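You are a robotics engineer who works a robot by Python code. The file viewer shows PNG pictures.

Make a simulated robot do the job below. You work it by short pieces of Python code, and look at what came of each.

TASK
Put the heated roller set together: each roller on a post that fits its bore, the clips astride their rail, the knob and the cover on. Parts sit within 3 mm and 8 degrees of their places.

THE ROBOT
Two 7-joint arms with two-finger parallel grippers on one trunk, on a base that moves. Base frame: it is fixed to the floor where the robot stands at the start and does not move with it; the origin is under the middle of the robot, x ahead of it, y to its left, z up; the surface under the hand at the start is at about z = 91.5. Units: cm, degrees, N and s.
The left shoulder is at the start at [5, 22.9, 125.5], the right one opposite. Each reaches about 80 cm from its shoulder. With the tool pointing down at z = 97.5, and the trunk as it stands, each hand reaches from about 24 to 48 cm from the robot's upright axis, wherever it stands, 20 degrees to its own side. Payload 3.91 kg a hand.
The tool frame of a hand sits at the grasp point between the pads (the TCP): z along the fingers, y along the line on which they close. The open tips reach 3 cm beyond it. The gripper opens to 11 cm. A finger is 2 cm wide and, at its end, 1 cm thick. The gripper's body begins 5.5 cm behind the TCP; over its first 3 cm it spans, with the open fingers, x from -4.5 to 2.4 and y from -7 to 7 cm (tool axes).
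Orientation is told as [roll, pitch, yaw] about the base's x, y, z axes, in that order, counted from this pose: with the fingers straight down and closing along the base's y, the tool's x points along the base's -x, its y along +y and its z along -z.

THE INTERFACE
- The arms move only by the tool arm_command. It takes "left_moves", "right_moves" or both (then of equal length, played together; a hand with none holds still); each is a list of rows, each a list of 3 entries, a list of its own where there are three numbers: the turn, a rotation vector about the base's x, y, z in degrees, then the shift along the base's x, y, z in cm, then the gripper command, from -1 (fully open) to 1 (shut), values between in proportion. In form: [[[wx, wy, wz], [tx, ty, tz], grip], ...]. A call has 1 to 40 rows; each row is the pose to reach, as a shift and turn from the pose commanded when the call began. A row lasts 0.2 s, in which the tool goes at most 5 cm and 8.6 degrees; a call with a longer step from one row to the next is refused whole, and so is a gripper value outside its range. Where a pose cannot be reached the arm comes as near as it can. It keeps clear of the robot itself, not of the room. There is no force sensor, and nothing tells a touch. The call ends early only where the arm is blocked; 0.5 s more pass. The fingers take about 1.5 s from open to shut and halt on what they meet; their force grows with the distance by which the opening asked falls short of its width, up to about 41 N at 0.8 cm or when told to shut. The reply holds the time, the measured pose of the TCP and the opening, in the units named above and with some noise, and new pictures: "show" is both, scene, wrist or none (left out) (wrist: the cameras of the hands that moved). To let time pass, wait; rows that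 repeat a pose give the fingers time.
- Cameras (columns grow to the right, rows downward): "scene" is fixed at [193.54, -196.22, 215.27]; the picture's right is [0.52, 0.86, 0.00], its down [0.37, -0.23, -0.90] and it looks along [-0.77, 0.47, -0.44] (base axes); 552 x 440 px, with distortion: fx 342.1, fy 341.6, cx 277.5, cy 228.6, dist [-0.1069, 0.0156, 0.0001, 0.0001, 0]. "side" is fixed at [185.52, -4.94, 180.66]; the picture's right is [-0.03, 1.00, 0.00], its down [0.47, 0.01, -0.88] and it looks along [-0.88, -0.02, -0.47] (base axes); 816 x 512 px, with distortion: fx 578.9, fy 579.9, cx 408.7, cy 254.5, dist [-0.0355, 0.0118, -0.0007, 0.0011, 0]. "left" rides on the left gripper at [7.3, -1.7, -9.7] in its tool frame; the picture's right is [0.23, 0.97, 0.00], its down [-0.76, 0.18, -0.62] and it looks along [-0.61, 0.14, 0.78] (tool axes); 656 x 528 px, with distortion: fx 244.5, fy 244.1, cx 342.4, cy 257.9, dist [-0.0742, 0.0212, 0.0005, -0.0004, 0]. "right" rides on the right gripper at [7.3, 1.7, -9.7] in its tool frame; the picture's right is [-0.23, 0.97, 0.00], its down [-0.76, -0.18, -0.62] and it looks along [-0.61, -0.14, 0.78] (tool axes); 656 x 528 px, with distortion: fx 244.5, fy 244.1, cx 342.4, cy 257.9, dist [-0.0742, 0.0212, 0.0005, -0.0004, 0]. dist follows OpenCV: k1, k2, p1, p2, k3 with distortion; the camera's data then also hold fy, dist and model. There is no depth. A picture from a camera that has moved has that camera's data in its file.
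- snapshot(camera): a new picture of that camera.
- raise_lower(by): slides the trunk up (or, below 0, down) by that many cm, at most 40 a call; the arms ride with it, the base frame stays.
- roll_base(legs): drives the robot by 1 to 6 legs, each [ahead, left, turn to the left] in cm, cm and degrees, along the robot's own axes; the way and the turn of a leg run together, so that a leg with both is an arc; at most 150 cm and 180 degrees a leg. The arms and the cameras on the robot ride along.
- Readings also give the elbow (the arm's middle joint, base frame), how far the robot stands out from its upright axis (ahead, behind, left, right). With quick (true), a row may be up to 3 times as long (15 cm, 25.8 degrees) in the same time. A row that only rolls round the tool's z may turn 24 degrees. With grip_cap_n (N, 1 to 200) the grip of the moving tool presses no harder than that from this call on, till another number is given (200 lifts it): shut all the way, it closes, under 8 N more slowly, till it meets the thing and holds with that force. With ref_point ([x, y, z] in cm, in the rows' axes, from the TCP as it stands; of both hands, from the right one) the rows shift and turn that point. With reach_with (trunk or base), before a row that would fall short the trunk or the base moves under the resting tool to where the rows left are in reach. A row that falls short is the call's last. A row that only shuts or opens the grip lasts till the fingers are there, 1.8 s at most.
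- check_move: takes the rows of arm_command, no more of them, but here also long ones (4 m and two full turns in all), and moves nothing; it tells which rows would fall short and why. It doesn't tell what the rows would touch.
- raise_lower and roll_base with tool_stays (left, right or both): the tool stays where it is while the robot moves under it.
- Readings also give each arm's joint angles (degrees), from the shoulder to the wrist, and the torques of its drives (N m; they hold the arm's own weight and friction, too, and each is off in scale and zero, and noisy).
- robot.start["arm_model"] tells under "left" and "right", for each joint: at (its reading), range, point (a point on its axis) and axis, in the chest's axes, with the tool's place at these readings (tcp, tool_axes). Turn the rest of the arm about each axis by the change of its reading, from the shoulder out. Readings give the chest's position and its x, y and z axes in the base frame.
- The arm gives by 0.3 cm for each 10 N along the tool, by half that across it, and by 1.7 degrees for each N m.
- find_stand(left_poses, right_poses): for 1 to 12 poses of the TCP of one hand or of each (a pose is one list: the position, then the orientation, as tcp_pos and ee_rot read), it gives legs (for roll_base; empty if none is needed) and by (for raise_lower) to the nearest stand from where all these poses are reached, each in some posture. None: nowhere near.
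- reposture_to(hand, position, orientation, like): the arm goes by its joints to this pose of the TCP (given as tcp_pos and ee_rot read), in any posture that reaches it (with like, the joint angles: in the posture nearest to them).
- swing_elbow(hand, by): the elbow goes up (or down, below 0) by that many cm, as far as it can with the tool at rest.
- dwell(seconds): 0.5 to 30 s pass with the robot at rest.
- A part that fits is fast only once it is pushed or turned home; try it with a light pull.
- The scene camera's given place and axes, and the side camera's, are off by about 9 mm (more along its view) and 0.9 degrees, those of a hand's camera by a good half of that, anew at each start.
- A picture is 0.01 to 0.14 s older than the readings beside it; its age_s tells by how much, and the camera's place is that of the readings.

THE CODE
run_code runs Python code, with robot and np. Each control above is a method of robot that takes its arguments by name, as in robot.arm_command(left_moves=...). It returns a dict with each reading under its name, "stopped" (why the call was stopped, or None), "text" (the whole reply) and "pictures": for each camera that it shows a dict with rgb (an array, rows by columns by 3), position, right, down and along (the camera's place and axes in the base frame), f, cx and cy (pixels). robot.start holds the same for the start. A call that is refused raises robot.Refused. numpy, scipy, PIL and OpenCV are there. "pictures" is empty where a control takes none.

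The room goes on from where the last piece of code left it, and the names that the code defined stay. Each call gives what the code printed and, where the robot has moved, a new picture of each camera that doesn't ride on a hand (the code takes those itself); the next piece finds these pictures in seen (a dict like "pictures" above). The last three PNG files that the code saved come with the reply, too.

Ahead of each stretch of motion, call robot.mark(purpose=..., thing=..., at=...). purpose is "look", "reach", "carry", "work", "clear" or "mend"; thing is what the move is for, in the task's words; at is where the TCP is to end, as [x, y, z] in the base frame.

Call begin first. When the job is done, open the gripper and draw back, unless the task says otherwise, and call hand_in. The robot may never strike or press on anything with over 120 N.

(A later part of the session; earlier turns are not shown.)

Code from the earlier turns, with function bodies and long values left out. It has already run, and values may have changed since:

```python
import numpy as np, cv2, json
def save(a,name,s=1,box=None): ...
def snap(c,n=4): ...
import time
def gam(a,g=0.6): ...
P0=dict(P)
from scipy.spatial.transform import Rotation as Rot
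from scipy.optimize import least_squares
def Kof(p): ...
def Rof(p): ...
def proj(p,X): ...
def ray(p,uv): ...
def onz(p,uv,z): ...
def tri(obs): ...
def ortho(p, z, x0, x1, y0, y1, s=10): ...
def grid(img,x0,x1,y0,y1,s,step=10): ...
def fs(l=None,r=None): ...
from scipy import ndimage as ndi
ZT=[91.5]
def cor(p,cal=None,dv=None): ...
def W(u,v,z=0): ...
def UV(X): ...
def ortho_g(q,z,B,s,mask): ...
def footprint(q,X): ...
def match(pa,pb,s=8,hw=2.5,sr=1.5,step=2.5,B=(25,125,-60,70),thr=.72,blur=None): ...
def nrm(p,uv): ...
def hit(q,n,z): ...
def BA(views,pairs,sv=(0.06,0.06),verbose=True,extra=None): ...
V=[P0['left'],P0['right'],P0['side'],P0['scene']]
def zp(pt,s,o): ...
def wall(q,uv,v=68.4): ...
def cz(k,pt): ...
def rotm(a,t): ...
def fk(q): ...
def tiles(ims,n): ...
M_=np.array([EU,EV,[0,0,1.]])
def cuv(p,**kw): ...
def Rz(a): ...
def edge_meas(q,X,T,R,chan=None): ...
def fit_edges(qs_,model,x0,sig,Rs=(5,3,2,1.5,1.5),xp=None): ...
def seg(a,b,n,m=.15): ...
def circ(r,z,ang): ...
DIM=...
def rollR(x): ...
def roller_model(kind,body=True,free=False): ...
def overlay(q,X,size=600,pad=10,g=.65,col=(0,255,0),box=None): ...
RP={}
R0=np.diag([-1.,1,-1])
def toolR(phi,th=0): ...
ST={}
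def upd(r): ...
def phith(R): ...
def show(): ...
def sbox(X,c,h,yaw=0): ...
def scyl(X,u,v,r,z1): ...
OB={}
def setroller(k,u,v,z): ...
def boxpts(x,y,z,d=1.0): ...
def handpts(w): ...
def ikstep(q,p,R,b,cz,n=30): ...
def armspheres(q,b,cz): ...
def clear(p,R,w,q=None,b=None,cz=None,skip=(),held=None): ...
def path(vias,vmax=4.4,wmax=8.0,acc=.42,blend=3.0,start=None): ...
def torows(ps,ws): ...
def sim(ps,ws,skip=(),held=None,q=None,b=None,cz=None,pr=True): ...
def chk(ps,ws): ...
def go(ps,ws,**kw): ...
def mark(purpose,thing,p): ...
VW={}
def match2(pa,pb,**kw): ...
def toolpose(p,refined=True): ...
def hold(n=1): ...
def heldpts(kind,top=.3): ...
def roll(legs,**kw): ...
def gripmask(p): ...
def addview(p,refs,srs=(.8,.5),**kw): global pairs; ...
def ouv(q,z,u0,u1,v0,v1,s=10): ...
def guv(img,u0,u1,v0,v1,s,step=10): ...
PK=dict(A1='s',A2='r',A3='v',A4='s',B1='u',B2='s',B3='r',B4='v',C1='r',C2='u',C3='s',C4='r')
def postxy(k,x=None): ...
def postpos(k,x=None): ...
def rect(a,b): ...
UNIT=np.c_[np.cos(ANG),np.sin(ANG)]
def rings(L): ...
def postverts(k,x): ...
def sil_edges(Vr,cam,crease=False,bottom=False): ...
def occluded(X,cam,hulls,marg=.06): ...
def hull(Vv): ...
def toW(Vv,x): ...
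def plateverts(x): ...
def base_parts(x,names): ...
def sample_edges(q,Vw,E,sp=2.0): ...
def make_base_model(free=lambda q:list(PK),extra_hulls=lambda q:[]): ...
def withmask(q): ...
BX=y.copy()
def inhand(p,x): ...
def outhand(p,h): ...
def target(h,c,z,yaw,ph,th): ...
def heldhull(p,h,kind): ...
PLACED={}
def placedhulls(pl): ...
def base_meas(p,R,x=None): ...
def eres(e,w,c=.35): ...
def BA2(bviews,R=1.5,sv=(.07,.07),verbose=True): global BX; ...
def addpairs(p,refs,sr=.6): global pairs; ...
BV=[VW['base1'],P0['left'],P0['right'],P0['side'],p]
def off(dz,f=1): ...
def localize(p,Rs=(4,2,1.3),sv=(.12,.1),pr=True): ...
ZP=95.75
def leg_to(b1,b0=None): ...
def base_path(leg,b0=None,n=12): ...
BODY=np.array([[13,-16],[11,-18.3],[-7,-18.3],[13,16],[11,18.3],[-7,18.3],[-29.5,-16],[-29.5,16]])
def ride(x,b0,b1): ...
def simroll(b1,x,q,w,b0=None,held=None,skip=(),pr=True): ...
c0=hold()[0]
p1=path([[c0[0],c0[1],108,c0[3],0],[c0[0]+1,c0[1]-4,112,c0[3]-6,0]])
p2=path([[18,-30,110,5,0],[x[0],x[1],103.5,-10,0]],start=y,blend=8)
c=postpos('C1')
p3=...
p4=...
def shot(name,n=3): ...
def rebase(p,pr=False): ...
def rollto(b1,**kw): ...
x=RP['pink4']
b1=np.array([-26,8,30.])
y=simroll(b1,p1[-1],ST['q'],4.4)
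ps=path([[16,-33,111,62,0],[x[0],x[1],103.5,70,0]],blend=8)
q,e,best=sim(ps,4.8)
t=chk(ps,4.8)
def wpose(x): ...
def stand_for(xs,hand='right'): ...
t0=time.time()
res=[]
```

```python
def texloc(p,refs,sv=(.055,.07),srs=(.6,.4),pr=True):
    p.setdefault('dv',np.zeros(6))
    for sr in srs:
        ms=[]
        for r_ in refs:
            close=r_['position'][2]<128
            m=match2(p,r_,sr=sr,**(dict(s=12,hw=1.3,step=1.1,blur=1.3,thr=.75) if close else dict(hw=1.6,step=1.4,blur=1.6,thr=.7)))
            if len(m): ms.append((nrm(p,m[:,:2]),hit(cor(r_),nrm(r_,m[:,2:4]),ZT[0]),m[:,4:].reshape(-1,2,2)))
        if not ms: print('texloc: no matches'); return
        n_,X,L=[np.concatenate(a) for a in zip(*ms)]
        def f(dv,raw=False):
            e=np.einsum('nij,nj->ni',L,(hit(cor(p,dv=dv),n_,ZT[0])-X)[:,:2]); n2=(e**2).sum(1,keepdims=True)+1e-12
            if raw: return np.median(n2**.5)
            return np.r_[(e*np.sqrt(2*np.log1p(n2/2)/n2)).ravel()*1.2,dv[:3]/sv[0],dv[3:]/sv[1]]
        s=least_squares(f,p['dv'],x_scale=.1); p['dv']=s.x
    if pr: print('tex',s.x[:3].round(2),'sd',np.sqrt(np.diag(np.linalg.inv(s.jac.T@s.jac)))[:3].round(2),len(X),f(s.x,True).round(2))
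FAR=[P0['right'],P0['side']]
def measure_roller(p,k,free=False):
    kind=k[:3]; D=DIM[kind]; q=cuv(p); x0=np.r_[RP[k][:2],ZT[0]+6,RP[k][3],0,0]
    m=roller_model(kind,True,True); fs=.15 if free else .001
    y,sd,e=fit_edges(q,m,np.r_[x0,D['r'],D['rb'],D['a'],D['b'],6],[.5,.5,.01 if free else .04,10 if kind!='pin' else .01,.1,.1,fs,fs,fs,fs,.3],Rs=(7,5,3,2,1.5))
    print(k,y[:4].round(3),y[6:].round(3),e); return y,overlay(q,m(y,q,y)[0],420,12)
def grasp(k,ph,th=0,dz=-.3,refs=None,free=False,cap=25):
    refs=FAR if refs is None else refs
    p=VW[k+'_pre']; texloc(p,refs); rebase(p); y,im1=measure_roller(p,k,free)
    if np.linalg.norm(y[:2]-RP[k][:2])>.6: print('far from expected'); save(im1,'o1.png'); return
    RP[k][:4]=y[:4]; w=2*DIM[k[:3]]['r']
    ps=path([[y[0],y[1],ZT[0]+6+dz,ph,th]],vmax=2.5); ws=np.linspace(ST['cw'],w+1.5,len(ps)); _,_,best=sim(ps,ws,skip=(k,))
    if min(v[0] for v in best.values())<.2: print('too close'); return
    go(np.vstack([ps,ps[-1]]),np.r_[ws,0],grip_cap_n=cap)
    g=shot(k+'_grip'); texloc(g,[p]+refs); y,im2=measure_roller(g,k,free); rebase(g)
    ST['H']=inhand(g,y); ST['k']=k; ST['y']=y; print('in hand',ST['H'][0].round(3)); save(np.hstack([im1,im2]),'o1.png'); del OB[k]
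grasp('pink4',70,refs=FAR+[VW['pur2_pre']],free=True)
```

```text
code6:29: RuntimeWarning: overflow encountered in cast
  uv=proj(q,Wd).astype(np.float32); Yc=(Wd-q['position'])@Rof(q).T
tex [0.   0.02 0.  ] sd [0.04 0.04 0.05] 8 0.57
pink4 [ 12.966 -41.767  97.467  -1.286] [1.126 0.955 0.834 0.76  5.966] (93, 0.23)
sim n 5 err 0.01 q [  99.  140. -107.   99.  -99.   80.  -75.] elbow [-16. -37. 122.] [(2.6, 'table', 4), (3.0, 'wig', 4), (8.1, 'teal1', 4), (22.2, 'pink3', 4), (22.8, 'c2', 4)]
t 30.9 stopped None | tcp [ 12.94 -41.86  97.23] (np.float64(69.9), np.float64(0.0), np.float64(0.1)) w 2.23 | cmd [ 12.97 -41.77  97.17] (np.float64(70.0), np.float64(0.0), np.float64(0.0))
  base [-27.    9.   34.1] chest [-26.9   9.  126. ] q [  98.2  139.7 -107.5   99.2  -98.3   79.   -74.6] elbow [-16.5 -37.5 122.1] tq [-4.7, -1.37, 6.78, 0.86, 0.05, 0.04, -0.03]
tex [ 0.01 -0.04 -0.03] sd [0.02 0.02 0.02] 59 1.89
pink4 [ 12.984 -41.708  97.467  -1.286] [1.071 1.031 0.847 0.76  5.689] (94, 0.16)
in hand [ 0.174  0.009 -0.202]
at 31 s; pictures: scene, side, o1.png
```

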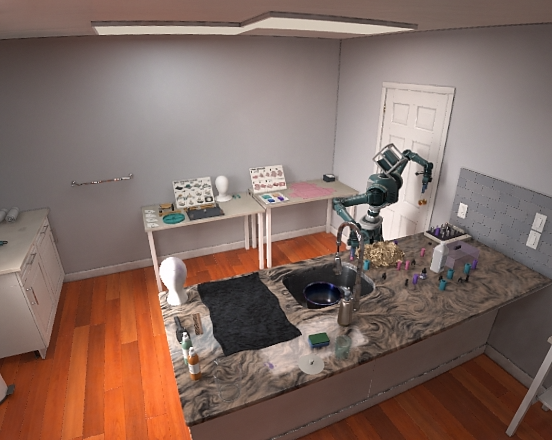

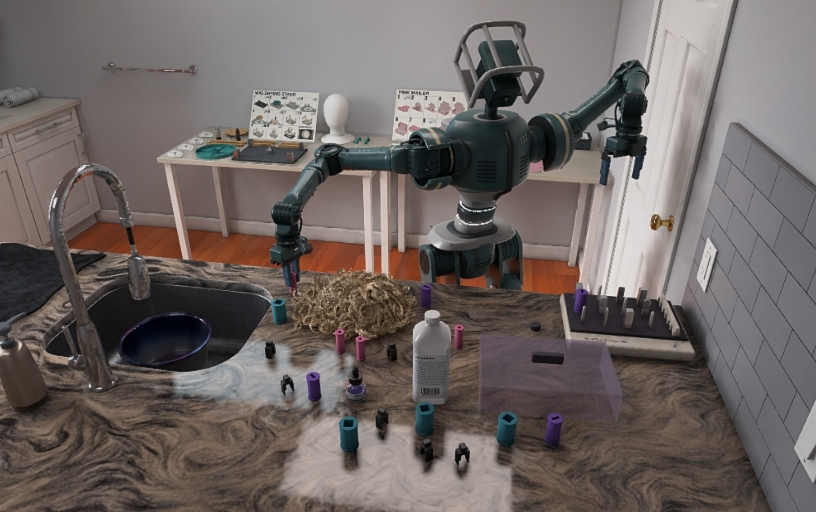

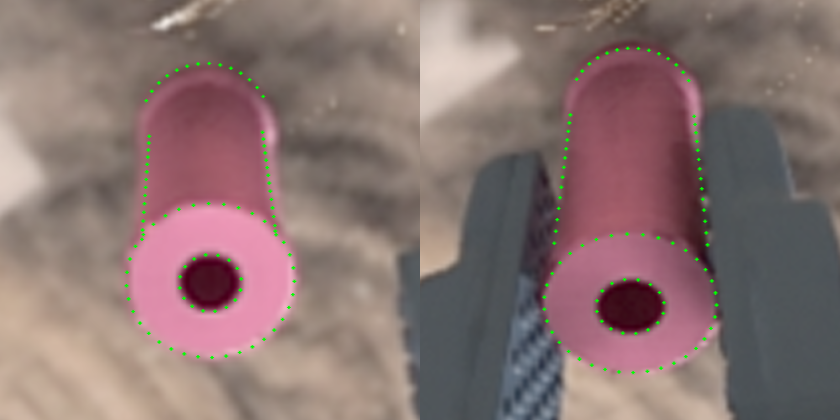

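```python
import warnings; warnings.filterwarnings('ignore')
def fingermask(p,m):
    if 'st' not in p: return m
    t,R=toolpose(p); q=cuv(p); h=p['st']['w']/2
    for s in(-1,1):
        for X in(boxpts((-1.15,1.15),sorted((s*(h-.12),s*(h+1.2))),(0,3.2),1),boxpts((-1.2,1.2),sorted((s*(h-.12),s*(h+1.9))),(-5.5,1.2),1)):
            cv2.fillConvexPoly(m,cv2.convexHull(proj(q,X@R.T+t).round().astype(np.int32)),0)
    return m
_gm=gripmask
def gripmask(p):
    if 'gm' not in p:
        m=fingermask(p,_gm(p))
        if 'st' in p:
            a=cv2.GaussianBlur(p['rgb'],(0,0),1).astype(int); m[ndi.binary_dilation((a[...,1]>a[...,0]+4)|((a[...,0]>a[...,1]+25)&(a[...,2]>a[...,1])),iterations=3)]=0
        p['gm']=m
    return p['gm']
_wm=withmask
def withmask(q):
    q=_wm(q)
    if 'st' in q:
        p=[v for v in VW.values() if v['st'] is q['st']][0]; q['mask']=fingermask(p,q['mask'])
    return q
DIM['pin'].update(r=1.085,rb=1.03,a=.84,b=.84)
g=VW['pink4_grip']; g['dv']=np.zeros(6); texloc(g,[VW['pink4_pre'],VW['pur2_pre']]+FAR); y,_=measure_roller(g,'pink4'); ST['H']=inhand(g,y); print(ST['H'][0].round(3)); rebase(g)
def overpose(post,ph,th=0,gap=1.5): return target(ST['H'],postpos(post),BX[4]+6+gap,0,ph,th)
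def held_now():
    D=DIM[ST['k'][:3]]; h=ST['H']; return rings([(UNIT[::2]*D['r'],z) for z in np.linspace(-6,0,5)]).reshape(-1,3)@h[1].T+h[0]
def carry(post,vias,ph,th=0,blend=8,run=True,minc=.8):
    k=ST['k']; tg=overpose(post,ph,th); ps=path(list(vias)+[tg],blend=blend); q,e,best=sim(ps,ST['w'],held=held_now()); t=chk(ps,0)
    if 'every row' not in t or min(v[0] for kk,v in best.items() if kk!='table')<minc or not run: print('not run:',t); return
    mark('carry',NAME[k[:3]],np.r_[postpos(post),ZP+5.7])
    if go(ps,0): look_over(post)
NAME=dict(pur='purple roller',pin='pink roller',tea='teal roller')
def look_over(post):
    k=ST['k']; kind=k[:3]; p=shot(k+'_over'); p['held']=(ST['H'],kind); XL=localize(p); q=cuv(p); x0=outhand(p,ST['H']); m=roller_model(kind)
    y2,sd,e=fit_edges(q,m,x0,[.5,.5,.1,10 if kind!='pin' else .01,3,3]); rebase(p)
    bot=x0[:3]+rollR(x0)@[0,0,-6]; ST['d']=postpos(post)-bot[:2]; ST['x']=x0; ST['post']=post
    sym={'pin':0,'pur':180,'tea':90}[kind]; want=BX[2]+(90 if PK[post]=='v' else 0); ST['dy']=((want-x0[3]+sym/2)%sym-sym/2) if sym else 0
    print('slip',(y2-x0).round(2),e,'| tilt',x0[4:].round(2),'gap',round(bot[2]-BX[4],2),'shift',ST['d'].round(3),'turn',round(ST['dy'],2))
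    save(overlay(q,np.vstack([XL,m(x0,q,x0)[0]]),640,box=(340,160,150)),'o1.png')
c=hold()[0]
carry('C1',[[c[0],c[1],111,70,0],[25,-22,113,72,0],[27,15,112,80,0],np.r_[postpos('C1')+[1,-4],109.5,85,0]],85,blend=[5,15,15,3])
```

```text
tex [ 0.01 -0.04 -0.03] sd [0.02 0.02 0.02] 59 1.88
pink4 [ 12.976 -41.724  97.449  -1.286] [1.085 1.03  0.84  0.84  5.672] (93, 0.15)
[ 0.158  0.007 -0.184]
sim n 24 err 0.0 q [ 87.   7. -83.  59. -96.  95.   1.] elbow [ 17.   9. 125.] [(1.4, 'C1', 23), (1.7, 'table', 0), (3.1, 'pur2', 23), (3.1, 'wig', 5), (3.7, 'C2', 23)]
t 36.3 stopped None | tcp [ 20.84  38.26 108.27] (np.float64(85.0), np.float64(-0.1), np.float64(0.4)) w 2.23 | cmd [ 20.8   38.48 107.92] (np.float64(85.0), np.float64(0.0), np.float64(0.0))
  base [-27.    9.   34.1] chest [-27.    8.7 126.3] q [ 87.4   6.7 -83.2  59.  -95.9  94.3   0.9] elbow [ 16.6   8.5 125.1] tq [16.23, 0.87, 5.9, 1.33, 0.06, -0.06, -0.03]
loc [ 0.073  0.005  0.038  0.045 -0.023  0.062] sd [0.028 0.029 0.022] 293 0.19
slip [0.01 0.02 0.04 0.   0.09 0.35] (90, 0.24) | tilt [ 0.01 -0.37] gap 1.89 shift [-0.119  0.137] turn 0
at 36 s; pictures: scene, side, o1.png
```

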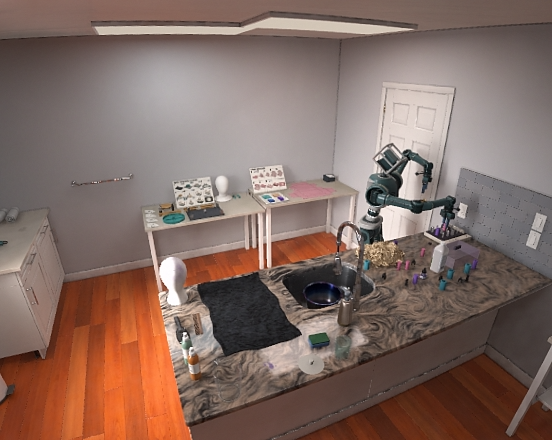

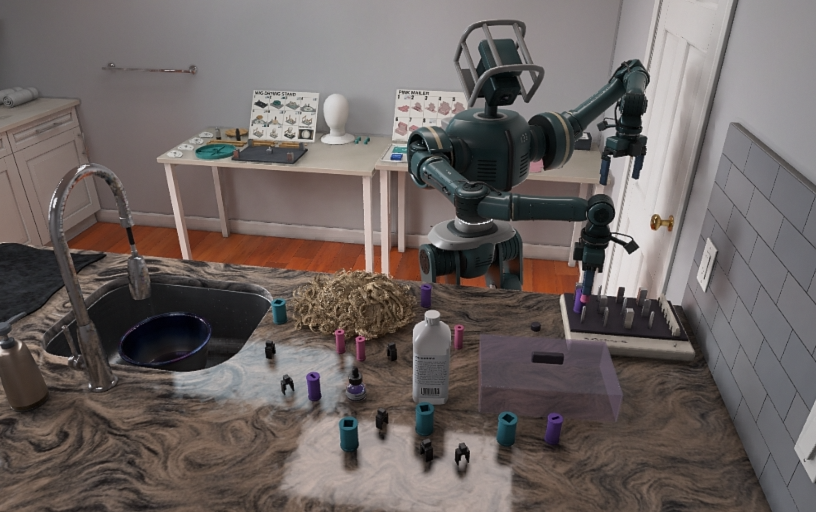

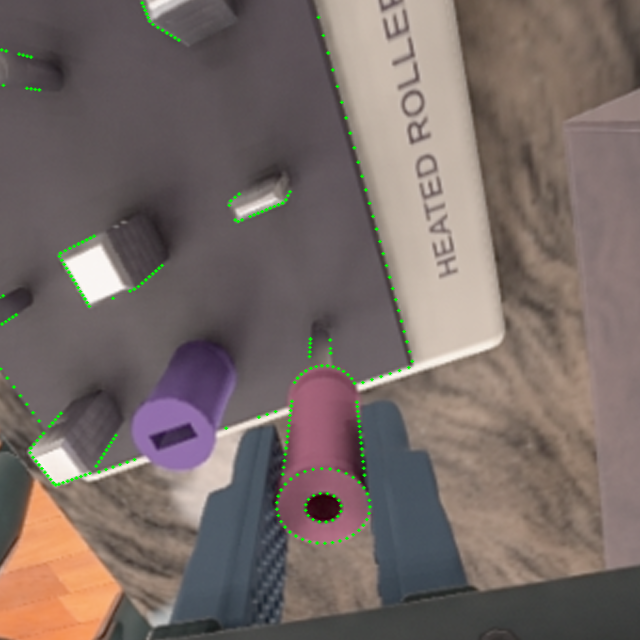

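```python
def insert(press=.25,stop=None):
    k=ST['k']; kind=k[:3]; post=ST['post']; x0=ST['x']; d=ST['d']; c0=hold()[0]; gap=x0[2]-6-BX[4]; tot=x0[2]-6-ZP+press
    dy=ST['dy']; rel=(x0[:2]-c0[:2]); d=d-(Rz(dy)[:2,:2]@rel-rel); dt=.6*(postpos(post)-x0[:2]-ST['d'])
    zs=[gap*.35,gap-.55,gap-.2,gap+.15,gap+.6,gap+1.5,gap+2.7,gap+3.8,tot-.5,tot]
    if stop: zs=zs[:stop]
    ps=np.array([c0+np.r_[d+dt*np.clip((z-gap)/4,0,1),-z,dy,0] for z in zs]); ok=go(ps,0)
    p=shot(k+'_home',2); p['held']=(ST['H'],kind); XL=localize(p); q=cuv(p); x0=outhand(p,ST['H']); m=roller_model(kind)
    y2,sd,e=fit_edges(q,m,x0,[.5,.5,.5,10 if kind!='pin' else .01,3,3]); print('slip',(y2-x0).round(2),e,'| top-post',(y2[:2]-postpos(post)).round(2),'z',y2[2].round(2),'(seat %.2f)'%(ZP+6),'tilt',y2[4:].round(1))
    good=abs(y2[2]-ZP-6)<.2 and e[0]>50 and e[1]<.5; ST['good']=good; print('SEATED' if good else 'CHECK')
    save(overlay(q,m(y2,q,y2)[0],420,30),'o2.png'); return good
def placed():
    k=ST['k']; post=ST['post']; PLACED[post]=k; OB.pop(post,None); setroller(k,*postpos(post),ZP+6); ST['wo']=2*DIM[k[:3]]['r']+1.4
insert()
```

```text
t 38.5 stopped None | tcp [ 20.68  38.39 101.42] (np.float64(84.9), np.float64(0.0), np.float64(0.4)) w 2.23 | cmd [ 20.79  38.47 101.32] (np.float64(85.0), np.float64(0.0), np.float64(0.0))
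  base [-27.    9.   34.1] chest [-26.9   8.9 126.4] q [ 81.4   6.  -86.2  57.4 -99.2  87.8   0.4] elbow [ 16.3   9.  121.9] tq [10.64, -1.02, 3.2, 1.31, 0.44, 0.1, 0.0]
loc [ 0.053 -0.004  0.071  0.065 -0.011  0.052] sd [0.018 0.017 0.014] 363 0.21
slip [ 0.02  0.04  0.07  0.   -0.07  0.14] (93, 0.15) | top-post [-0.02  0.03] z 101.8 (seat 101.75) tilt [ 0.1 -0.4]
SEATED
at 39 s; pictures: scene, side, o2.png
```

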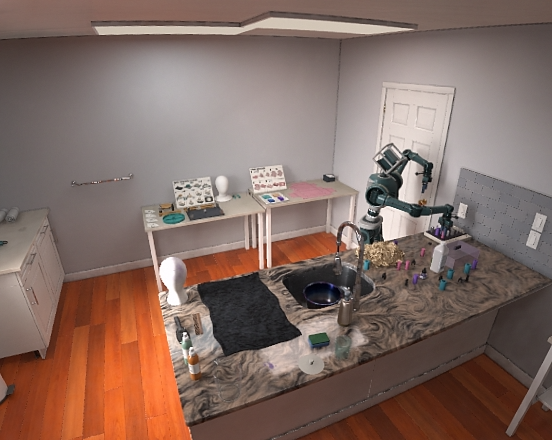

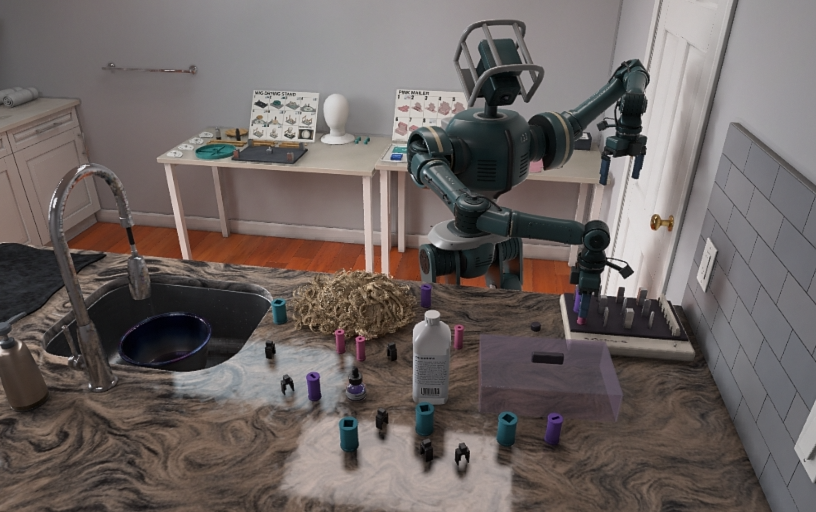

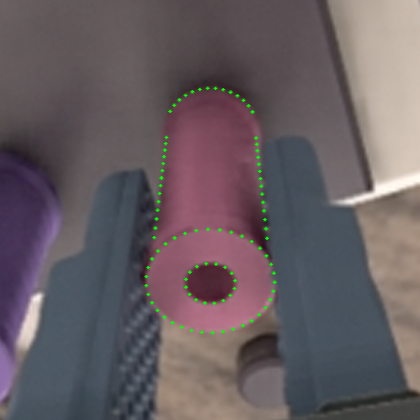

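```python
def release(thing=None):
    mark('clear',thing or NAME[ST['k'][:3]],ST['cp']); c=hold(); c[0,2]+=.15; r=go(c,ST['wo'])
def reach(k,vias,ph,th=0,blend=8,up=6.0,w=None,minc=.8,skip=(),run=True):
    x=RP[k]; w=2*DIM[k[:3]]['r']+2.4 if w is None else w
    R=toolR(ph,th); end=np.r_[np.r_[x[:2],ZT[0]+5.7]+(np.array([0,0,1.])-R[:,2])/2*up,ph,th]
    ps=path(list(vias)+[end],blend=blend); rise=ps[:,2]-ST['cp'][2]; i0=int(np.argmax(rise>4.5)) if (rise>4.5).any() else 0
    ws=np.interp(np.arange(len(ps)),[i0,min(len(ps)-1,i0+6)],[ST['cw'],w])
    q,e,best=sim(ps,ws,skip=skip); t=chk(ps,ws)
    if 'every row' not in t or min(v[0] for kk,v in best.items() if v[1]>0 and kk!=ST['k'])<minc or not run: print('not run:',t); return False
    mark('reach',NAME[k[:3]],[x[0],x[1],97.2])
    if not go(ps,ws): return False
    shot(k+'_pre'); return True
def show():
    r=ST['r']; f=lambda t:'(%.1f %.1f %.1f)'%t
    print('t',r['t'],r['stopped'] or '','tcp',ST['p'].round(2),f(phith(ST['R'])),'err',(ST['p']-ST['cp']).round(2),'w',ST['w'],'base',ST['b'].round(1),'cz',ST['c'][2].round(1),'q',ST['q'].round(0),'elb',UV(np.array(r['right_elbow'])).round(0),'tq',np.round(r['right_joint torques'],1))
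placed(); release(); c=hold()[0]
if reach('teal1',[[c[0],c[1],108,c[3],0],[27,15,110,83,0],[30,-28,110,80,0]],80,blend=[3,15,10]):
    grasp('teal1',80,refs=FAR+[VW['pink4_pre']],free=True)
```

```text
t 39.3  tcp [ 20.57  38.45 101.07] (84.8 -0.4 0.4) err [-0.22 -0.02 -0.4 ] w 3.63 base [-27.    9.   34.1] cz 126.4 q [ 81.   6. -86.  57. -99.  88.   0.] elb [ 16.   9. 122.] tq [16.8  0.   5.7  0.9  0.   0.  -0. ]
sim n 22 err 0.0 q [ 81. 113. -94.  77. -84.  79. -82.] elbow [ -2. -37. 128.] [(0.7, 'pink4', 0), (1.2, 'pur2', 0), (1.8, 'wig', 18), (2.9, 'teal1', 21), (3.8, 'C2', 0)]
t 44.2  tcp [ 27.16 -40.25 102.83] (80.3 0.2 0.1) err [-0.28  0.01 -0.34] w 6.14 base [-27.    9.   34.1] cz 125.5 q [ 80. 114. -93.  78. -83.  79. -82.] elb [ -2. -37. 127.] tq [-0.4  3.6  6.7  0.   0.  -0.   0.1]
tex [ 0.01 -0.01 -0.01] sd [0.03 0.03 0.03] 33 0.45
teal1 [ 27.738 -40.314  97.467  -9.115] [1.868 1.789 1.863 1.86  6.037] (114, 0.15)
sim n 5 err 0.01 q [  80.  110. -104.   74.  -80.   69.  -83.] elbow [ -0. -37. 126.] [(2.6, 'table', 4), (3.3, 'wig', 4), (9.0, 'c2', 4), (13.1, 'pink3', 4), (18.2, 'pink2', 4)]
t 46.9  tcp [ 27.83 -40.4   97.02] (80.0 0.1 -0.0) err [ 0.1  -0.09 -0.15] w 3.68 base [-27.    9.   34.1] cz 125.5 q [  79.  109. -103.   74.  -79.   68.  -84.] elb [ -0. -37. 127.] tq [ 0.9  4.1  6.2 -0.1  0.  -0.   0. ]
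tex [ 0.03 -0.07 -0.04] sd [0.02 0.02 0.02] 97 0.71
teal1 [ 27.937 -40.338  97.467  -9.573] [1.826 1.768 1.862 1.859 6.038] (113, 0.15)
in hand [ 0.049  0.014 -0.422]
at 47 s; pictures: scene, side, o1.png
```

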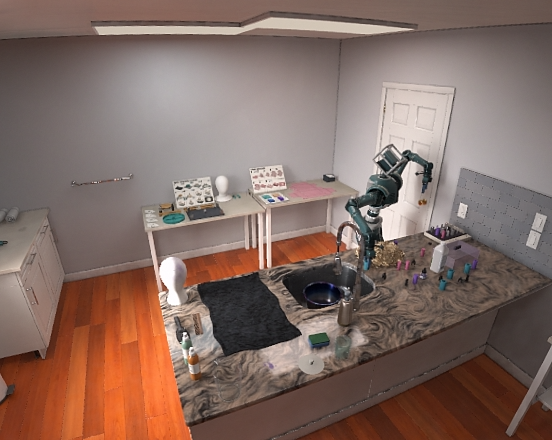

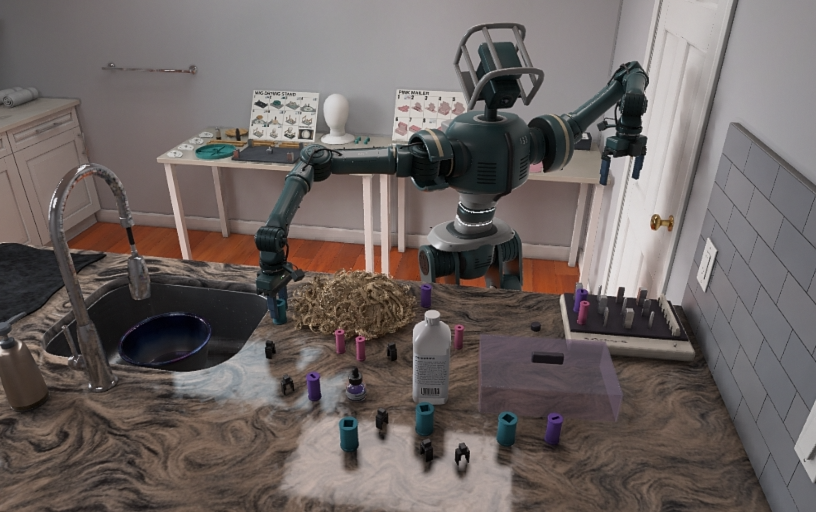

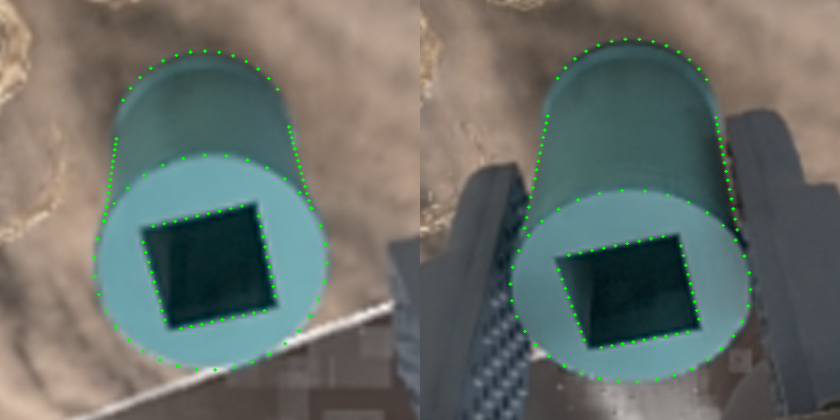

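```python
DIM['tea'].update(r=1.83,rb=1.77,a=1.86,b=1.86)
g=VW['base1']; t,R=toolpose(g); q=cuv(g); s=70
ys=np.linspace(-5,5,10*s); zs=np.linspace(4,-4,8*s); Y,Z=np.meshgrid(ys,zs)
X=np.c_[np.full(Y.size,1.0),Y.ravel(),Z.ravel()]@R.T+t; uv=proj(q,X).astype(np.float32).reshape(Y.shape+(2,))
im=gam(cv2.remap(g['f32'],uv[...,0],uv[...,1],cv2.INTER_CUBIC).clip(0,255)).copy()
for yy in np.arange(-4.5,5,.5):
    for zz in np.arange(-3.5,4,.5): cv2.circle(im,(int((yy+5)*s),int((4-zz)*s)),2 if yy%1==0 and zz%1==0 else 1,(0,255,0),-1)
for yy in range(-4,5): cv2.putText(im,str(yy),(int((yy+5)*s)-5,14),0,.5,(255,255,0),1)
for zz in range(-3,4): cv2.putText(im,str(zz),(2,int((4-zz)*s)+4),0,.5,(255,255,0),1)
save(im,'o1.png')
```

```text
at 47 s; pictures: o1.png
```

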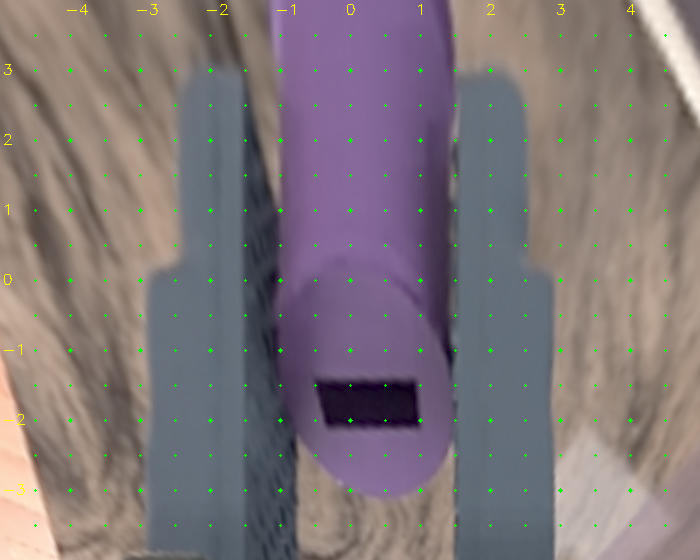

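```python
def handpts(w):
    h=w/2; L=[boxpts((-2.4,2.4),(-5.9,5.9),(-11,-5.5),1.2),boxpts((-4.5,-2.4),(-1.8,1.8),(-9,-5.5),1.2),boxpts((2.4,9.5),(-.8,4.2),(-13,-8.5),1.2)]
    for s in(-1,1):
        L+=[boxpts((-1,1),sorted((s*h,s*(h+1))),(.3,3),.6),boxpts((-1,1),sorted((s*h,s*(h+1.45))),(-5.5,.3),.7),boxpts((-2,2),sorted((s*h,s*(h+1.9))),(-8,-5.5),1.2)]
    return np.vstack(L)
def placed():
    k=ST['k']; post=ST['post']; PLACED[post]=k; OB.pop(post,None); setroller(k,*postpos(post),ZP+6); ST['wo']=ST['w']+1.0
def phi_for(post,near,th=0):
    kind=ST['k'][:3]; sym={'pin':0,'pur':180,'tea':90}[kind]
    if not sym: return near
    Rr=toolR(near,th)@ST['H'][1]; yaw=np.degrees(np.arctan2(Rr[1,0],Rr[0,0])); want=BX[2]+(90 if PK[post]=='v' else 0)
    return near+(want-yaw+sym/2)%sym-sym/2
def carry(post,vias,ph,th=0,blend=8,run=True,minc=.8,up=4.5):
    k=ST['k']; ph=phi_for(post,ph,th); tg=overpose(post,ph,th,1.3); vias=[list(v) for v in vias]
    bl=list(np.broadcast_to(blend,(len(vias),)))+[up-1.5]
    ps=path(vias+[tg+[0,0,up-1.3,0,0],tg+[0,0,.35,0,0]],blend=bl); ps=np.vstack([ps,tg])
    q,e,best=sim(ps,ST['w'],held=held_now()); t=chk(ps,0)
    cl_=clear(tg[:3]-[0,0,tg[2]+(toolR(ph,th)@ST['H'][0])[2]-ZP-6],toolR(ph,th),ST['w']+1,skip=(post,'base')); print('phi',round(ph,1),'at seat',sorted((round(v,2),kk) for kk,v in cl_.items())[:3])
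    if 'every row' not in t or min(v[0] for kk,v in best.items() if kk!='table' and v[1]>0)<minc or min(cl_.values())<.15 or not run: print('not run:',t); return False
    mark('carry',NAME[k[:3]],np.r_[postpos(post),ZP+5.7])
    if go(ps,0): look_over(post); return True
c=hold()[0]
carry('A1',[[c[0],c[1],111,80,0],[28,-22,113,82,0],[24,15,112,88,0]],90,blend=[5,15,15])
```

```text
sim n 25 err 0.0 q [  82.    5.  -78.   79. -100.  100.   15.] elbow [ 16.   9. 122.] [(1.4, 'A1', 24), (1.7, 'table', 0), (2.3, 'pur2', 24), (3.0, 'A2', 24), (3.6, 'wig', 5)]
phi 91.1 at seat [(0.4, 'pur2'), (3.94, 'B2'), (4.12, 'A2')]
t 52.3  tcp [  9.67  38.25 107.61] (91.0 0.2 0.2) err [ 0.04 -0.05  0.13] w 3.68 base [-27.    9.   34.1] cz 125.5 q [ 86.   6. -82.  79. -96.  96.  16.] elb [ 16.   9. 124.] tq [14.2  0.8  6.7  1.4 -0.  -0.  -0. ]
loc [ 0.093 -0.037 -0.011 -0.023 -0.055 -0.067] sd [0.027 0.028 0.023] 158 0.12
slip [ 0.01  0.02 -0.31 -0.62  0.29  0.37] (112, 0.15) | tilt [-0.08 -0.38] gap 1.32 shift [-0.165  0.089] turn 0.13
at 52 s; pictures: scene, side, o1.png
```

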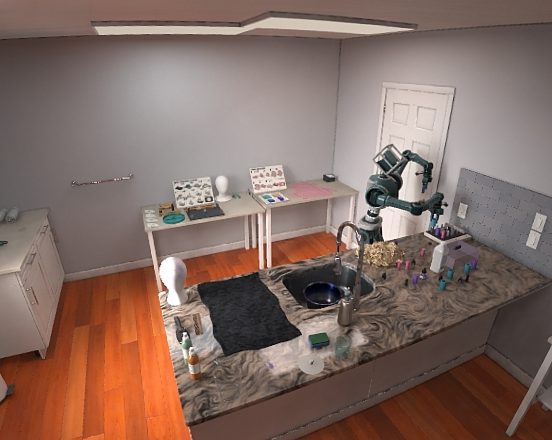

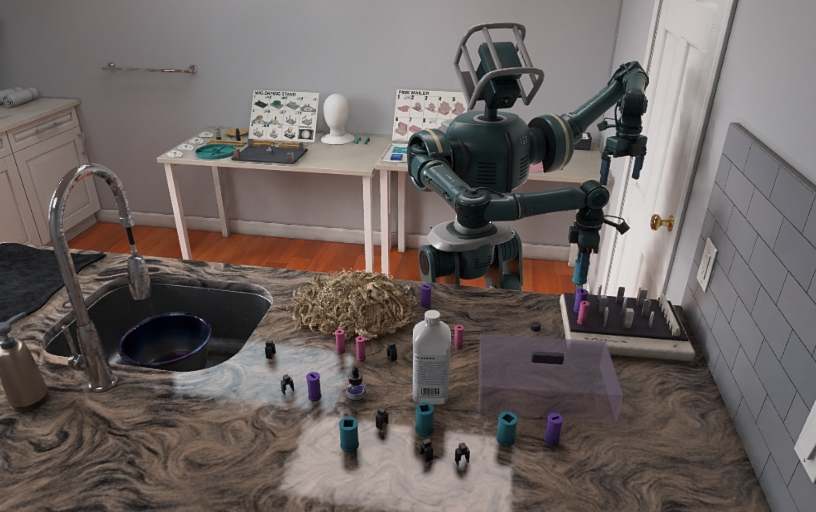

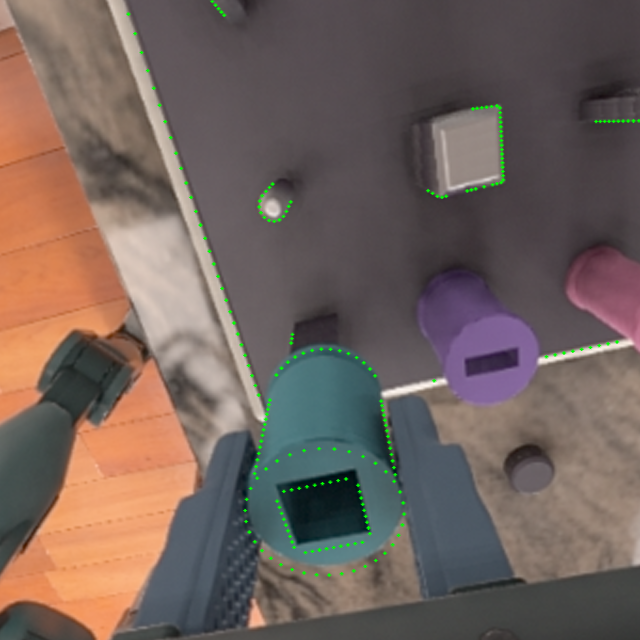

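```python
def refit(p,post,pr=True):
    k=ST['k']; kind=k[:3]; m=roller_model(kind); sg=[.5,.5,.5,10 if kind!='pin' else .01,3,3]; g=VW[k+'_grip']
    xg=outhand(g,ST['H0']); yg,_,eg=fit_edges(cuv(g),m,xg,sg); x0=outhand(p,ST['H0']); y2,sd,e=fit_edges(cuv(p),m,x0,sg,Rs=(8,5,3,2,1.5,1.5))
    print('grip bias',(yg-xg).round(2),eg,'now',(y2-x0).round(2),e); return x0,y2,yg-xg
ST['H0']=ST['H']; p=VW['teal1_over']; x0,y2,bias=refit(p,'A1')
q=cuv(p); m=roller_model('tea'); save(overlay(q,m(y2,q,y2)[0],600,20),'o1.png')
```

```text
grip bias [ 0.   -0.   -0.   -0.08  0.19  0.26] (113, 0.12) now [ 0.   -0.   -0.34 -0.6   0.34  0.29] (111, 0.13)
at 52 s; pictures: o1.png
```

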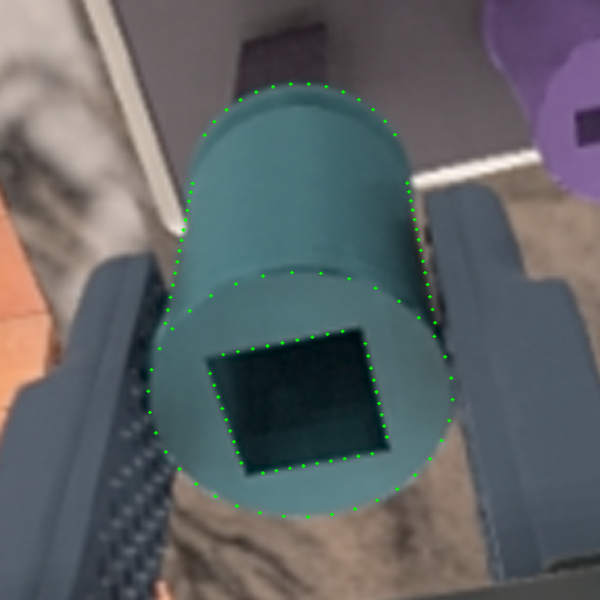

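```python
def look_over(post,new=True):
    k=ST['k']; kind=k[:3]
    if new: p=shot(k+'_over'); ST['H0']=ST['H']
    else: p=VW[k+'_over']
    p['held']=(ST['H'],kind); XL=localize(p); q=cuv(p); m=roller_model(kind); rebase(p)
    x0,y2,bias=refit(p,post); s=y2-bias-x0; x0=x0.copy()
    if abs(s[2])>.12 or np.hypot(*s[:2])>.1 or np.hypot(*s[4:])>1.6: x0=y2-bias; print('USING SLIPPED POSE')
    else: x0[3]=y2[3] if kind!='pin' else x0[3]
    ST['H']=inhand(p,x0)
    bot=x0[:3]+rollR(x0)@[0,0,-6]; ST['d']=postpos(post)-bot[:2]; ST['x']=x0; ST['post']=post
    sym={'pin':0,'pur':180,'tea':90}[kind]; want=BX[2]+(90 if PK[post]=='v' else 0); ST['dy']=((want-x0[3]+sym/2)%sym-sym/2) if sym else 0
    print('tilt',x0[4:].round(2),'gap',round(bot[2]-BX[4],2),'shift',ST['d'].round(3),'turn',round(ST['dy'],2))
    save(overlay(q,np.vstack([XL,m(x0,q,x0)[0]]),560,box=(340,160,150)),'o1.png')
look_over('A1',False); insert()
```

```text
loc [ 0.093 -0.037 -0.011 -0.024 -0.055 -0.067] sd [0.027 0.028 0.023] 158 0.12
grip bias [ 0.   -0.   -0.   -0.08  0.19  0.26] (113, 0.12) now [ 0.   -0.   -0.34 -0.59  0.35  0.29] (111, 0.13)
USING SLIPPED POSE
tilt [ 0.08 -0.35] gap 0.97 shift [-0.161  0.071] turn 0.64
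t 54.7  tcp [  9.53  38.43 101.53] (91.7 0.1 0.2) err [-0.09  0.14  0.11] w 3.68 base [-27.    9.   34.1] cz 125.5 q [  80.    5.  -86.   78. -100.   91.   15.] elb [ 16.   9. 120.] tq [12.3 -1.8  5.6  1.7  0.5 -0.3 -0.1]
loc [ 0.061 -0.101  0.025  0.002 -0.006 -0.065] sd [0.017 0.018 0.014] 218 0.14
slip [ 0.01  0.01  0.02 -0.36  0.    0.27] (106, 0.15) | top-post [-0.04  0.1 ] z 101.7 (seat 101.75) tilt [ 0.1 -0. ]
SEATED
at 55 s; pictures: scene, side, o1.png, o2.png
```

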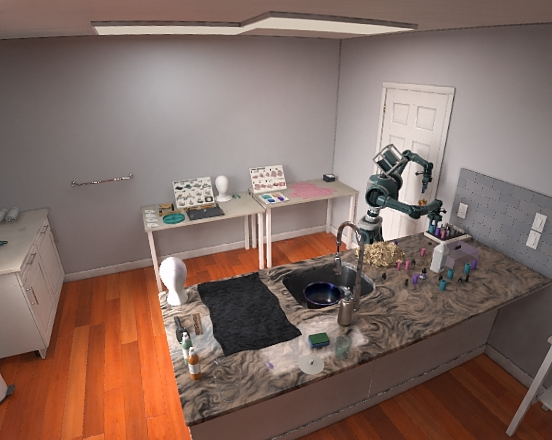

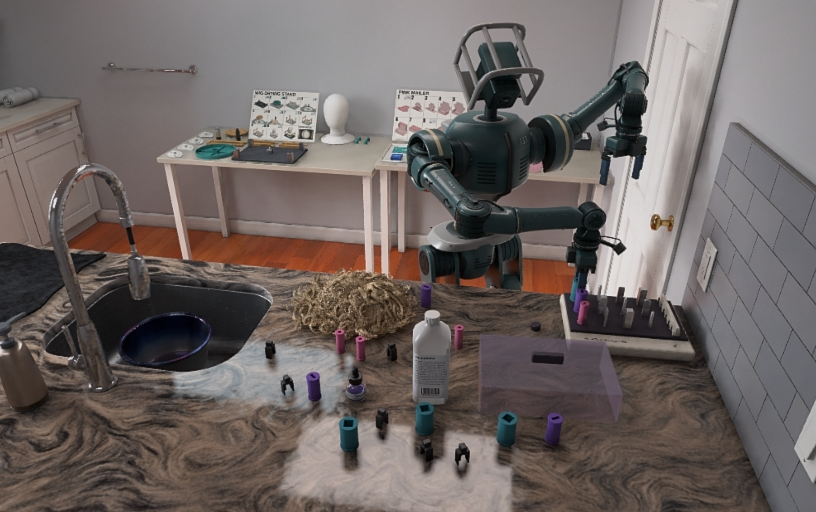

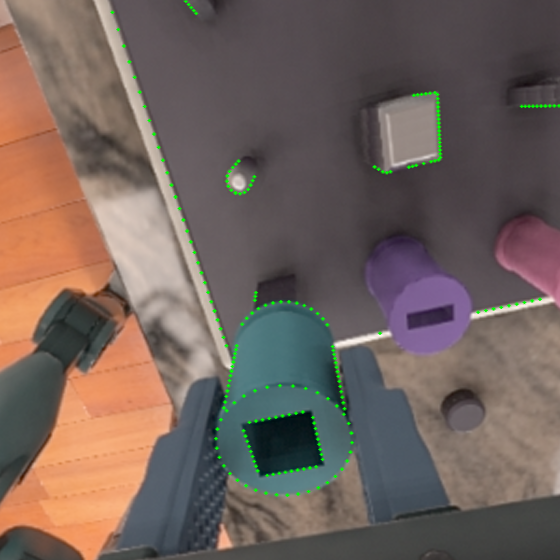

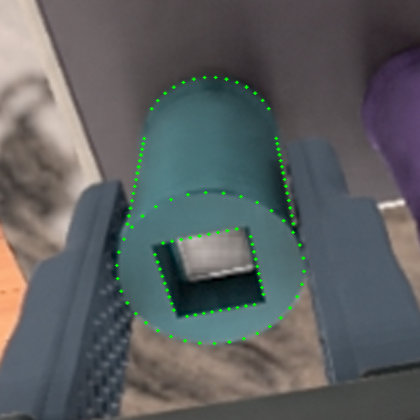

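```python
placed(); release(); c=hold()[0]
if reach('pink3',[[c[0],c[1],108.5,c[3],0],[30,8,109,45,0],[37,-15,108,5,0]],0,blend=[3,15,6]):
    grasp('pink3',0,refs=FAR+[VW['teal1_pre']]); import shutil; shutil.copy('o1.png','o0.png')
    if ST['k']=='pink3':
        c=hold()[0]; carry('A2',[[c[0],c[1],110,0,0],[28,10,112,45,0]],90,blend=[5,20])
```

```text
t 55.5  tcp [  9.34  38.44 101.55] (91.7 0.1 0.2) err [-0.28  0.14 -0.02] w 4.69 base [-27.    9.   34.1] cz 125.5 q [  80.    5.  -86.   78. -100.   91.   15.] elb [ 16.   9. 120.] tq [14.8  0.4  6.4  1.3  0.1 -0.1  0. ]
sim n 19 err 0.0 q [ 74.  89. -80.  80. -89.  84.  24.] elbow [  9. -31. 125.] [(0.5, 'teal1', 0), (0.8, 'pur2', 0), (2.9, 'pink3', 18), (3.0, 'pink2', 18), (4.1, 'A2', 0)]
t 59.7  tcp [ 37.29 -20.86 103.11] (-0.1 -0.3 -0.1) err [-0.09 -0.01 -0.06] w 4.6 base [-27.    9.   34.1] cz 125.5 q [ 70.  89. -76.  80. -89.  84.  25.] elb [ 10. -32. 125.] tq [ 6.4  5.3  6.6  0.7 -0.  -0.   0.1]
tex [-0.03 -0.03  0.08] sd [0.02 0.02 0.01] 255 0.4
pink3 [ 37.776 -20.78   97.487  -2.537] [1.085 1.03  0.84  0.84  6.153] (93, 0.28)
sim n 5 err 0.01 q [ 65.  86. -80.  76. -88.  75.  23.] elbow [ 10. -30. 124.] [(1.0, 'pink2', 3), (2.6, 'table', 4), (2.7, 'wig', 2), (8.5, 'c1', 4), (9.4, 'dropper', 4)]
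t 62.1  tcp [ 37.72 -20.72  97.2 ] (0.0 -0.1 0.1) err [-0.06  0.06  0.03] w 2.24 base [-27.    9.   34.1] cz 125.5 q [ 64.  86. -79.  76. -88.  75.  24.] elb [ 11. -31. 124.] tq [ 7.2  7.2  6.3  0.2  0.1 -0.   0. ]
tex [-0.03 -0.02  0.06] sd [0.01 0.01 0.01] 449 0.27
pink3 [ 37.772 -20.712  97.495  -2.537] [1.085 1.03  0.84  0.84  6.116] (86, 0.23)
in hand [ 0.035  0.005 -0.26 ]
sim n 22 err 0.0 q [  85.   -6.  -79.   61. -100.   97.   10.] elbow [ 12.  14. 123.] [(1.2, 'A2', 21), (1.8, 'table', 0), (2.2, 'pink2', 0), (2.7, 'teal1', 21), (2.7, 'wig', 0)]
phi 90 at seat [(1.61, 'B2'), (2.95, 'teal1'), (3.72, 'pur2')]
t 66.8  tcp [  9.38  44.22 107.46] (89.9 -0.1 0.1) err [-0.12  0.32 -0.18] w 2.24 base [-27.    9.   34.1] cz 125.2 q [ 88.  -6. -83.  60. -96.  95.  10.] elb [ 12.  14. 124.] tq [14.7  0.3  5.5  0.8 -0.1 -0.1 -0. ]
loc [ 0.056 -0.181  0.126 -0.035 -0.024 -0.003] sd [0.026 0.029 0.016] 241 0.12
grip bias [ 0.09 -0.02  0.12  0.   -0.33  0.09] (90, 0.27) now [ 0.02  0.1   0.13 -0.    0.07 -0.08] (90, 0.19)
USING SLIPPED POSE
tilt [ 0.26 -0.07] gap 1.28 shift [ 0.112 -0.279] turn 0
at 67 s; pictures: scene, side, o0.png, o1.png
```

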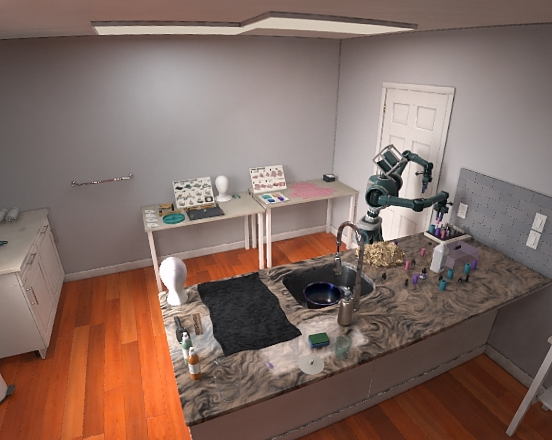

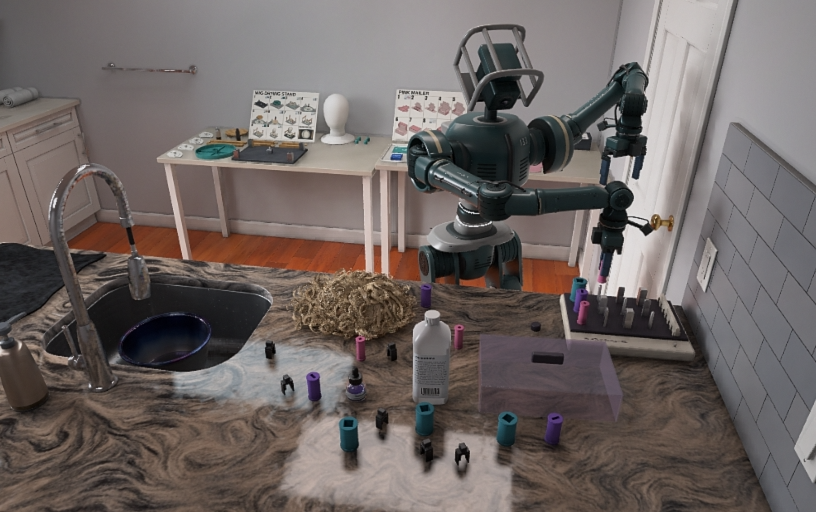

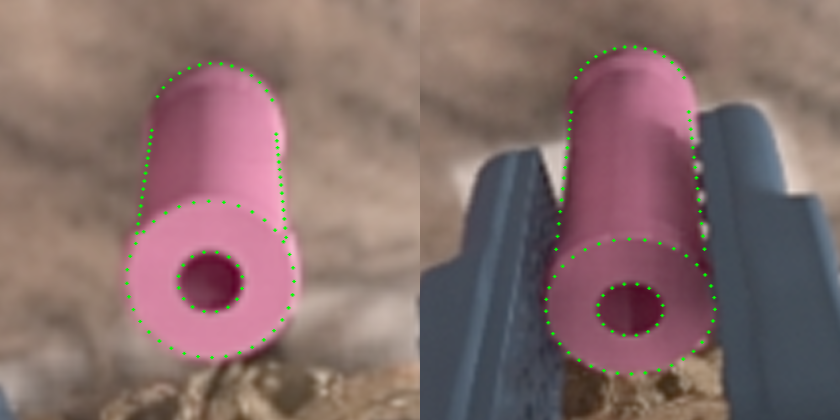

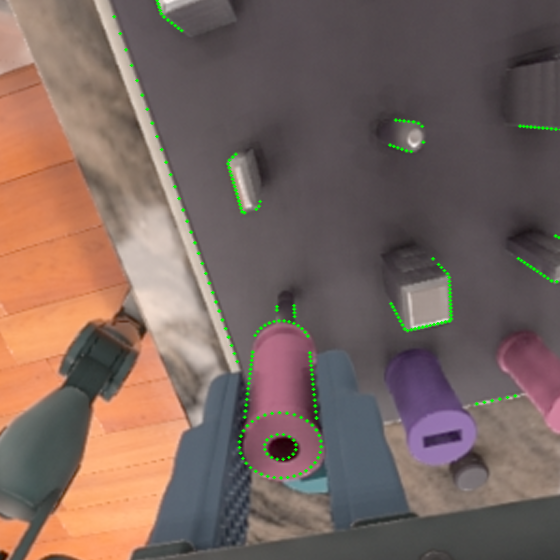

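```python
def refit(p,post,pr=True):
    k=ST['k']; kind=k[:3]; m=roller_model(kind); sg=[.5,.5,.5,10 if kind!='pin' else .01,3,3]; g=VW[k+'_grip']
    xg=outhand(g,ST['H0']); yg,_,eg=fit_edges(cuv(g),m,xg,sg); x0=outhand(p,ST['H0']); y2,sd,e=fit_edges(cuv(p),m,x0,sg,Rs=(8,5,3,2,1.5,1.5))
    Rr=toolpose(p)[1]@toolpose(g)[1].T; b=yg-xg; b=np.r_[Rr@b[:3],b[3],(Rr@np.r_[b[4:],0])[:2]]
    print('grip bias',b.round(2),eg,'now',(y2-x0).round(2),e); return x0,y2,b
def vi(p): return [k for k,v in enumerate(V) if v is p][0]
ST['H']=ST['H0']; VW['pink3_over']['held']=(ST['H'],'pin')
for nm in('pur2_in','pur2_home'): VW[nm]['placed']={}
for nm,refs in(('pur2_in',['pur2_over']),('pink4_over',['base1','pur2_over']),('pink4_home',['pink4_over']),('teal1_over',['base1','pur2_over']),('teal1_home',['teal1_over']),('pink3_over',['base1','teal1_over'])):
    addpairs(VW[nm],[vi(VW[r]) for r in refs]); BV.append(VW[nm])
addpairs(VW['pink3_pre'],[1,2]); addpairs(VW['pink3_grip'],[vi(VW['pink3_pre']),2]); addpairs(VW['teal1_pre'],[1,2]); addpairs(VW['teal1_grip'],[vi(VW['teal1_pre'])])
zb=ZT[0]; t0=time.time(); BA2(BV,1.3,sv=(.06,.07)); print(time.time()-t0)
ZP+=BX[4]-100.605; print('ZP',ZP)
y,_=measure_roller(VW['pink3_grip'],'pink3',True); ST['H']=ST['H0']=inhand(VW['pink3_grip'],y); print(ST['H'][0].round(3))
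look_over('A2',False)
```

```text
matches [86]
matches [86, 58]
matches [37]
matches [28, 35]
matches [10]
matches [38, 44]
matches [92, 83]
matches [227, 62]
matches [7, 13]
matches [70]
z 91.453+-0.164 right [ 0.043  0.294 -0.201 -0.246  0.009 -0.022] +- [0.04 0.11 0.13 0.04 0.04 0.04]
BX [ 15.207  38.542   1.456  95.332 100.571   5.598   5.589  -8.973   8.986  -3.094  25.521   0.902   0.8     0.283   0.402   0.152   0.242   0.501]
dv [[-0.01, 0.0, 0.03, 0.04, 0.02, -0.02], [-0.01, 0.01, 0.01, 0.01, -0.02, 0.02], [-0.03, 0.02, 0.0, 0.03, -0.03, 0.02], [0.03, -0.05, -0.06, -0.04, 0.03, -0.02]]
5.074410438537598
ZP 95.71602571852956
pink3 [ 37.764 -20.688  97.453  -2.537] [1.094 1.035 0.867 0.84  6.115] (86, 0.17)
[ 0.02   0.019 -0.261]
loc [ 0.007 -0.124  0.093 -0.029  0.002  0.005] sd [0.026 0.029 0.016] 243 0.11
grip bias [ 0.02  0.11  0.15  0.   -0.09 -0.3 ] (90, 0.26) now [ 0.03  0.12  0.16 -0.    0.07 -0.05] (90, 0.19)
tilt [-0.09  0.04] gap 1.28 shift [ 0.064 -0.104] turn 0
at 67 s; pictures: o1.png
```

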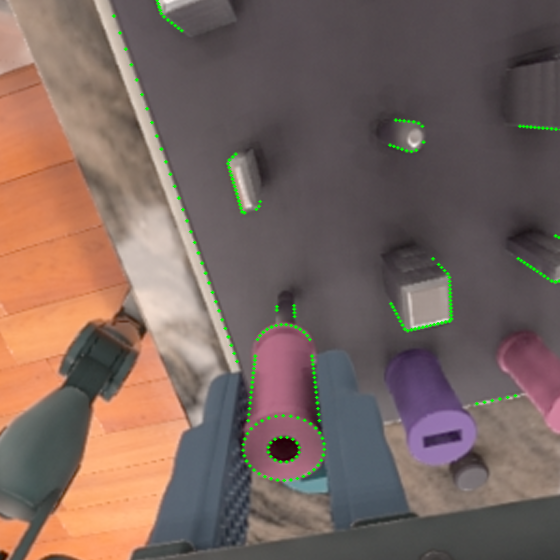

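```python
DIM['pin'].update(r=1.095,rb=1.035,a=.86,b=.86)
insert()
```

```text
t 69.1  tcp [  9.4   43.94 101.45] (89.9 -0.1 0.1) err [-0.05 -0.04  0.25] w 2.24 base [-27.    9.   34.1] cz 125.2 q [ 82.  -6. -87.  59. -99.  90.   9.] elb [ 12.  14. 121.] tq [14.2 -1.   5.1  1.1  0.  -0.1  0. ]
loc [ 0.03  -0.036 -0.013  0.068 -0.004 -0.012] sd [0.016 0.017 0.01 ] 306 0.15
slip [ 0.01  0.04  0.05 -0.    0.17 -0.29] (91, 0.16) | top-post [0.02 0.  ] z 101.66 (seat 101.72) tilt [ 0.2 -0.2]
SEATED
at 69 s; pictures: scene, side, o2.png
```

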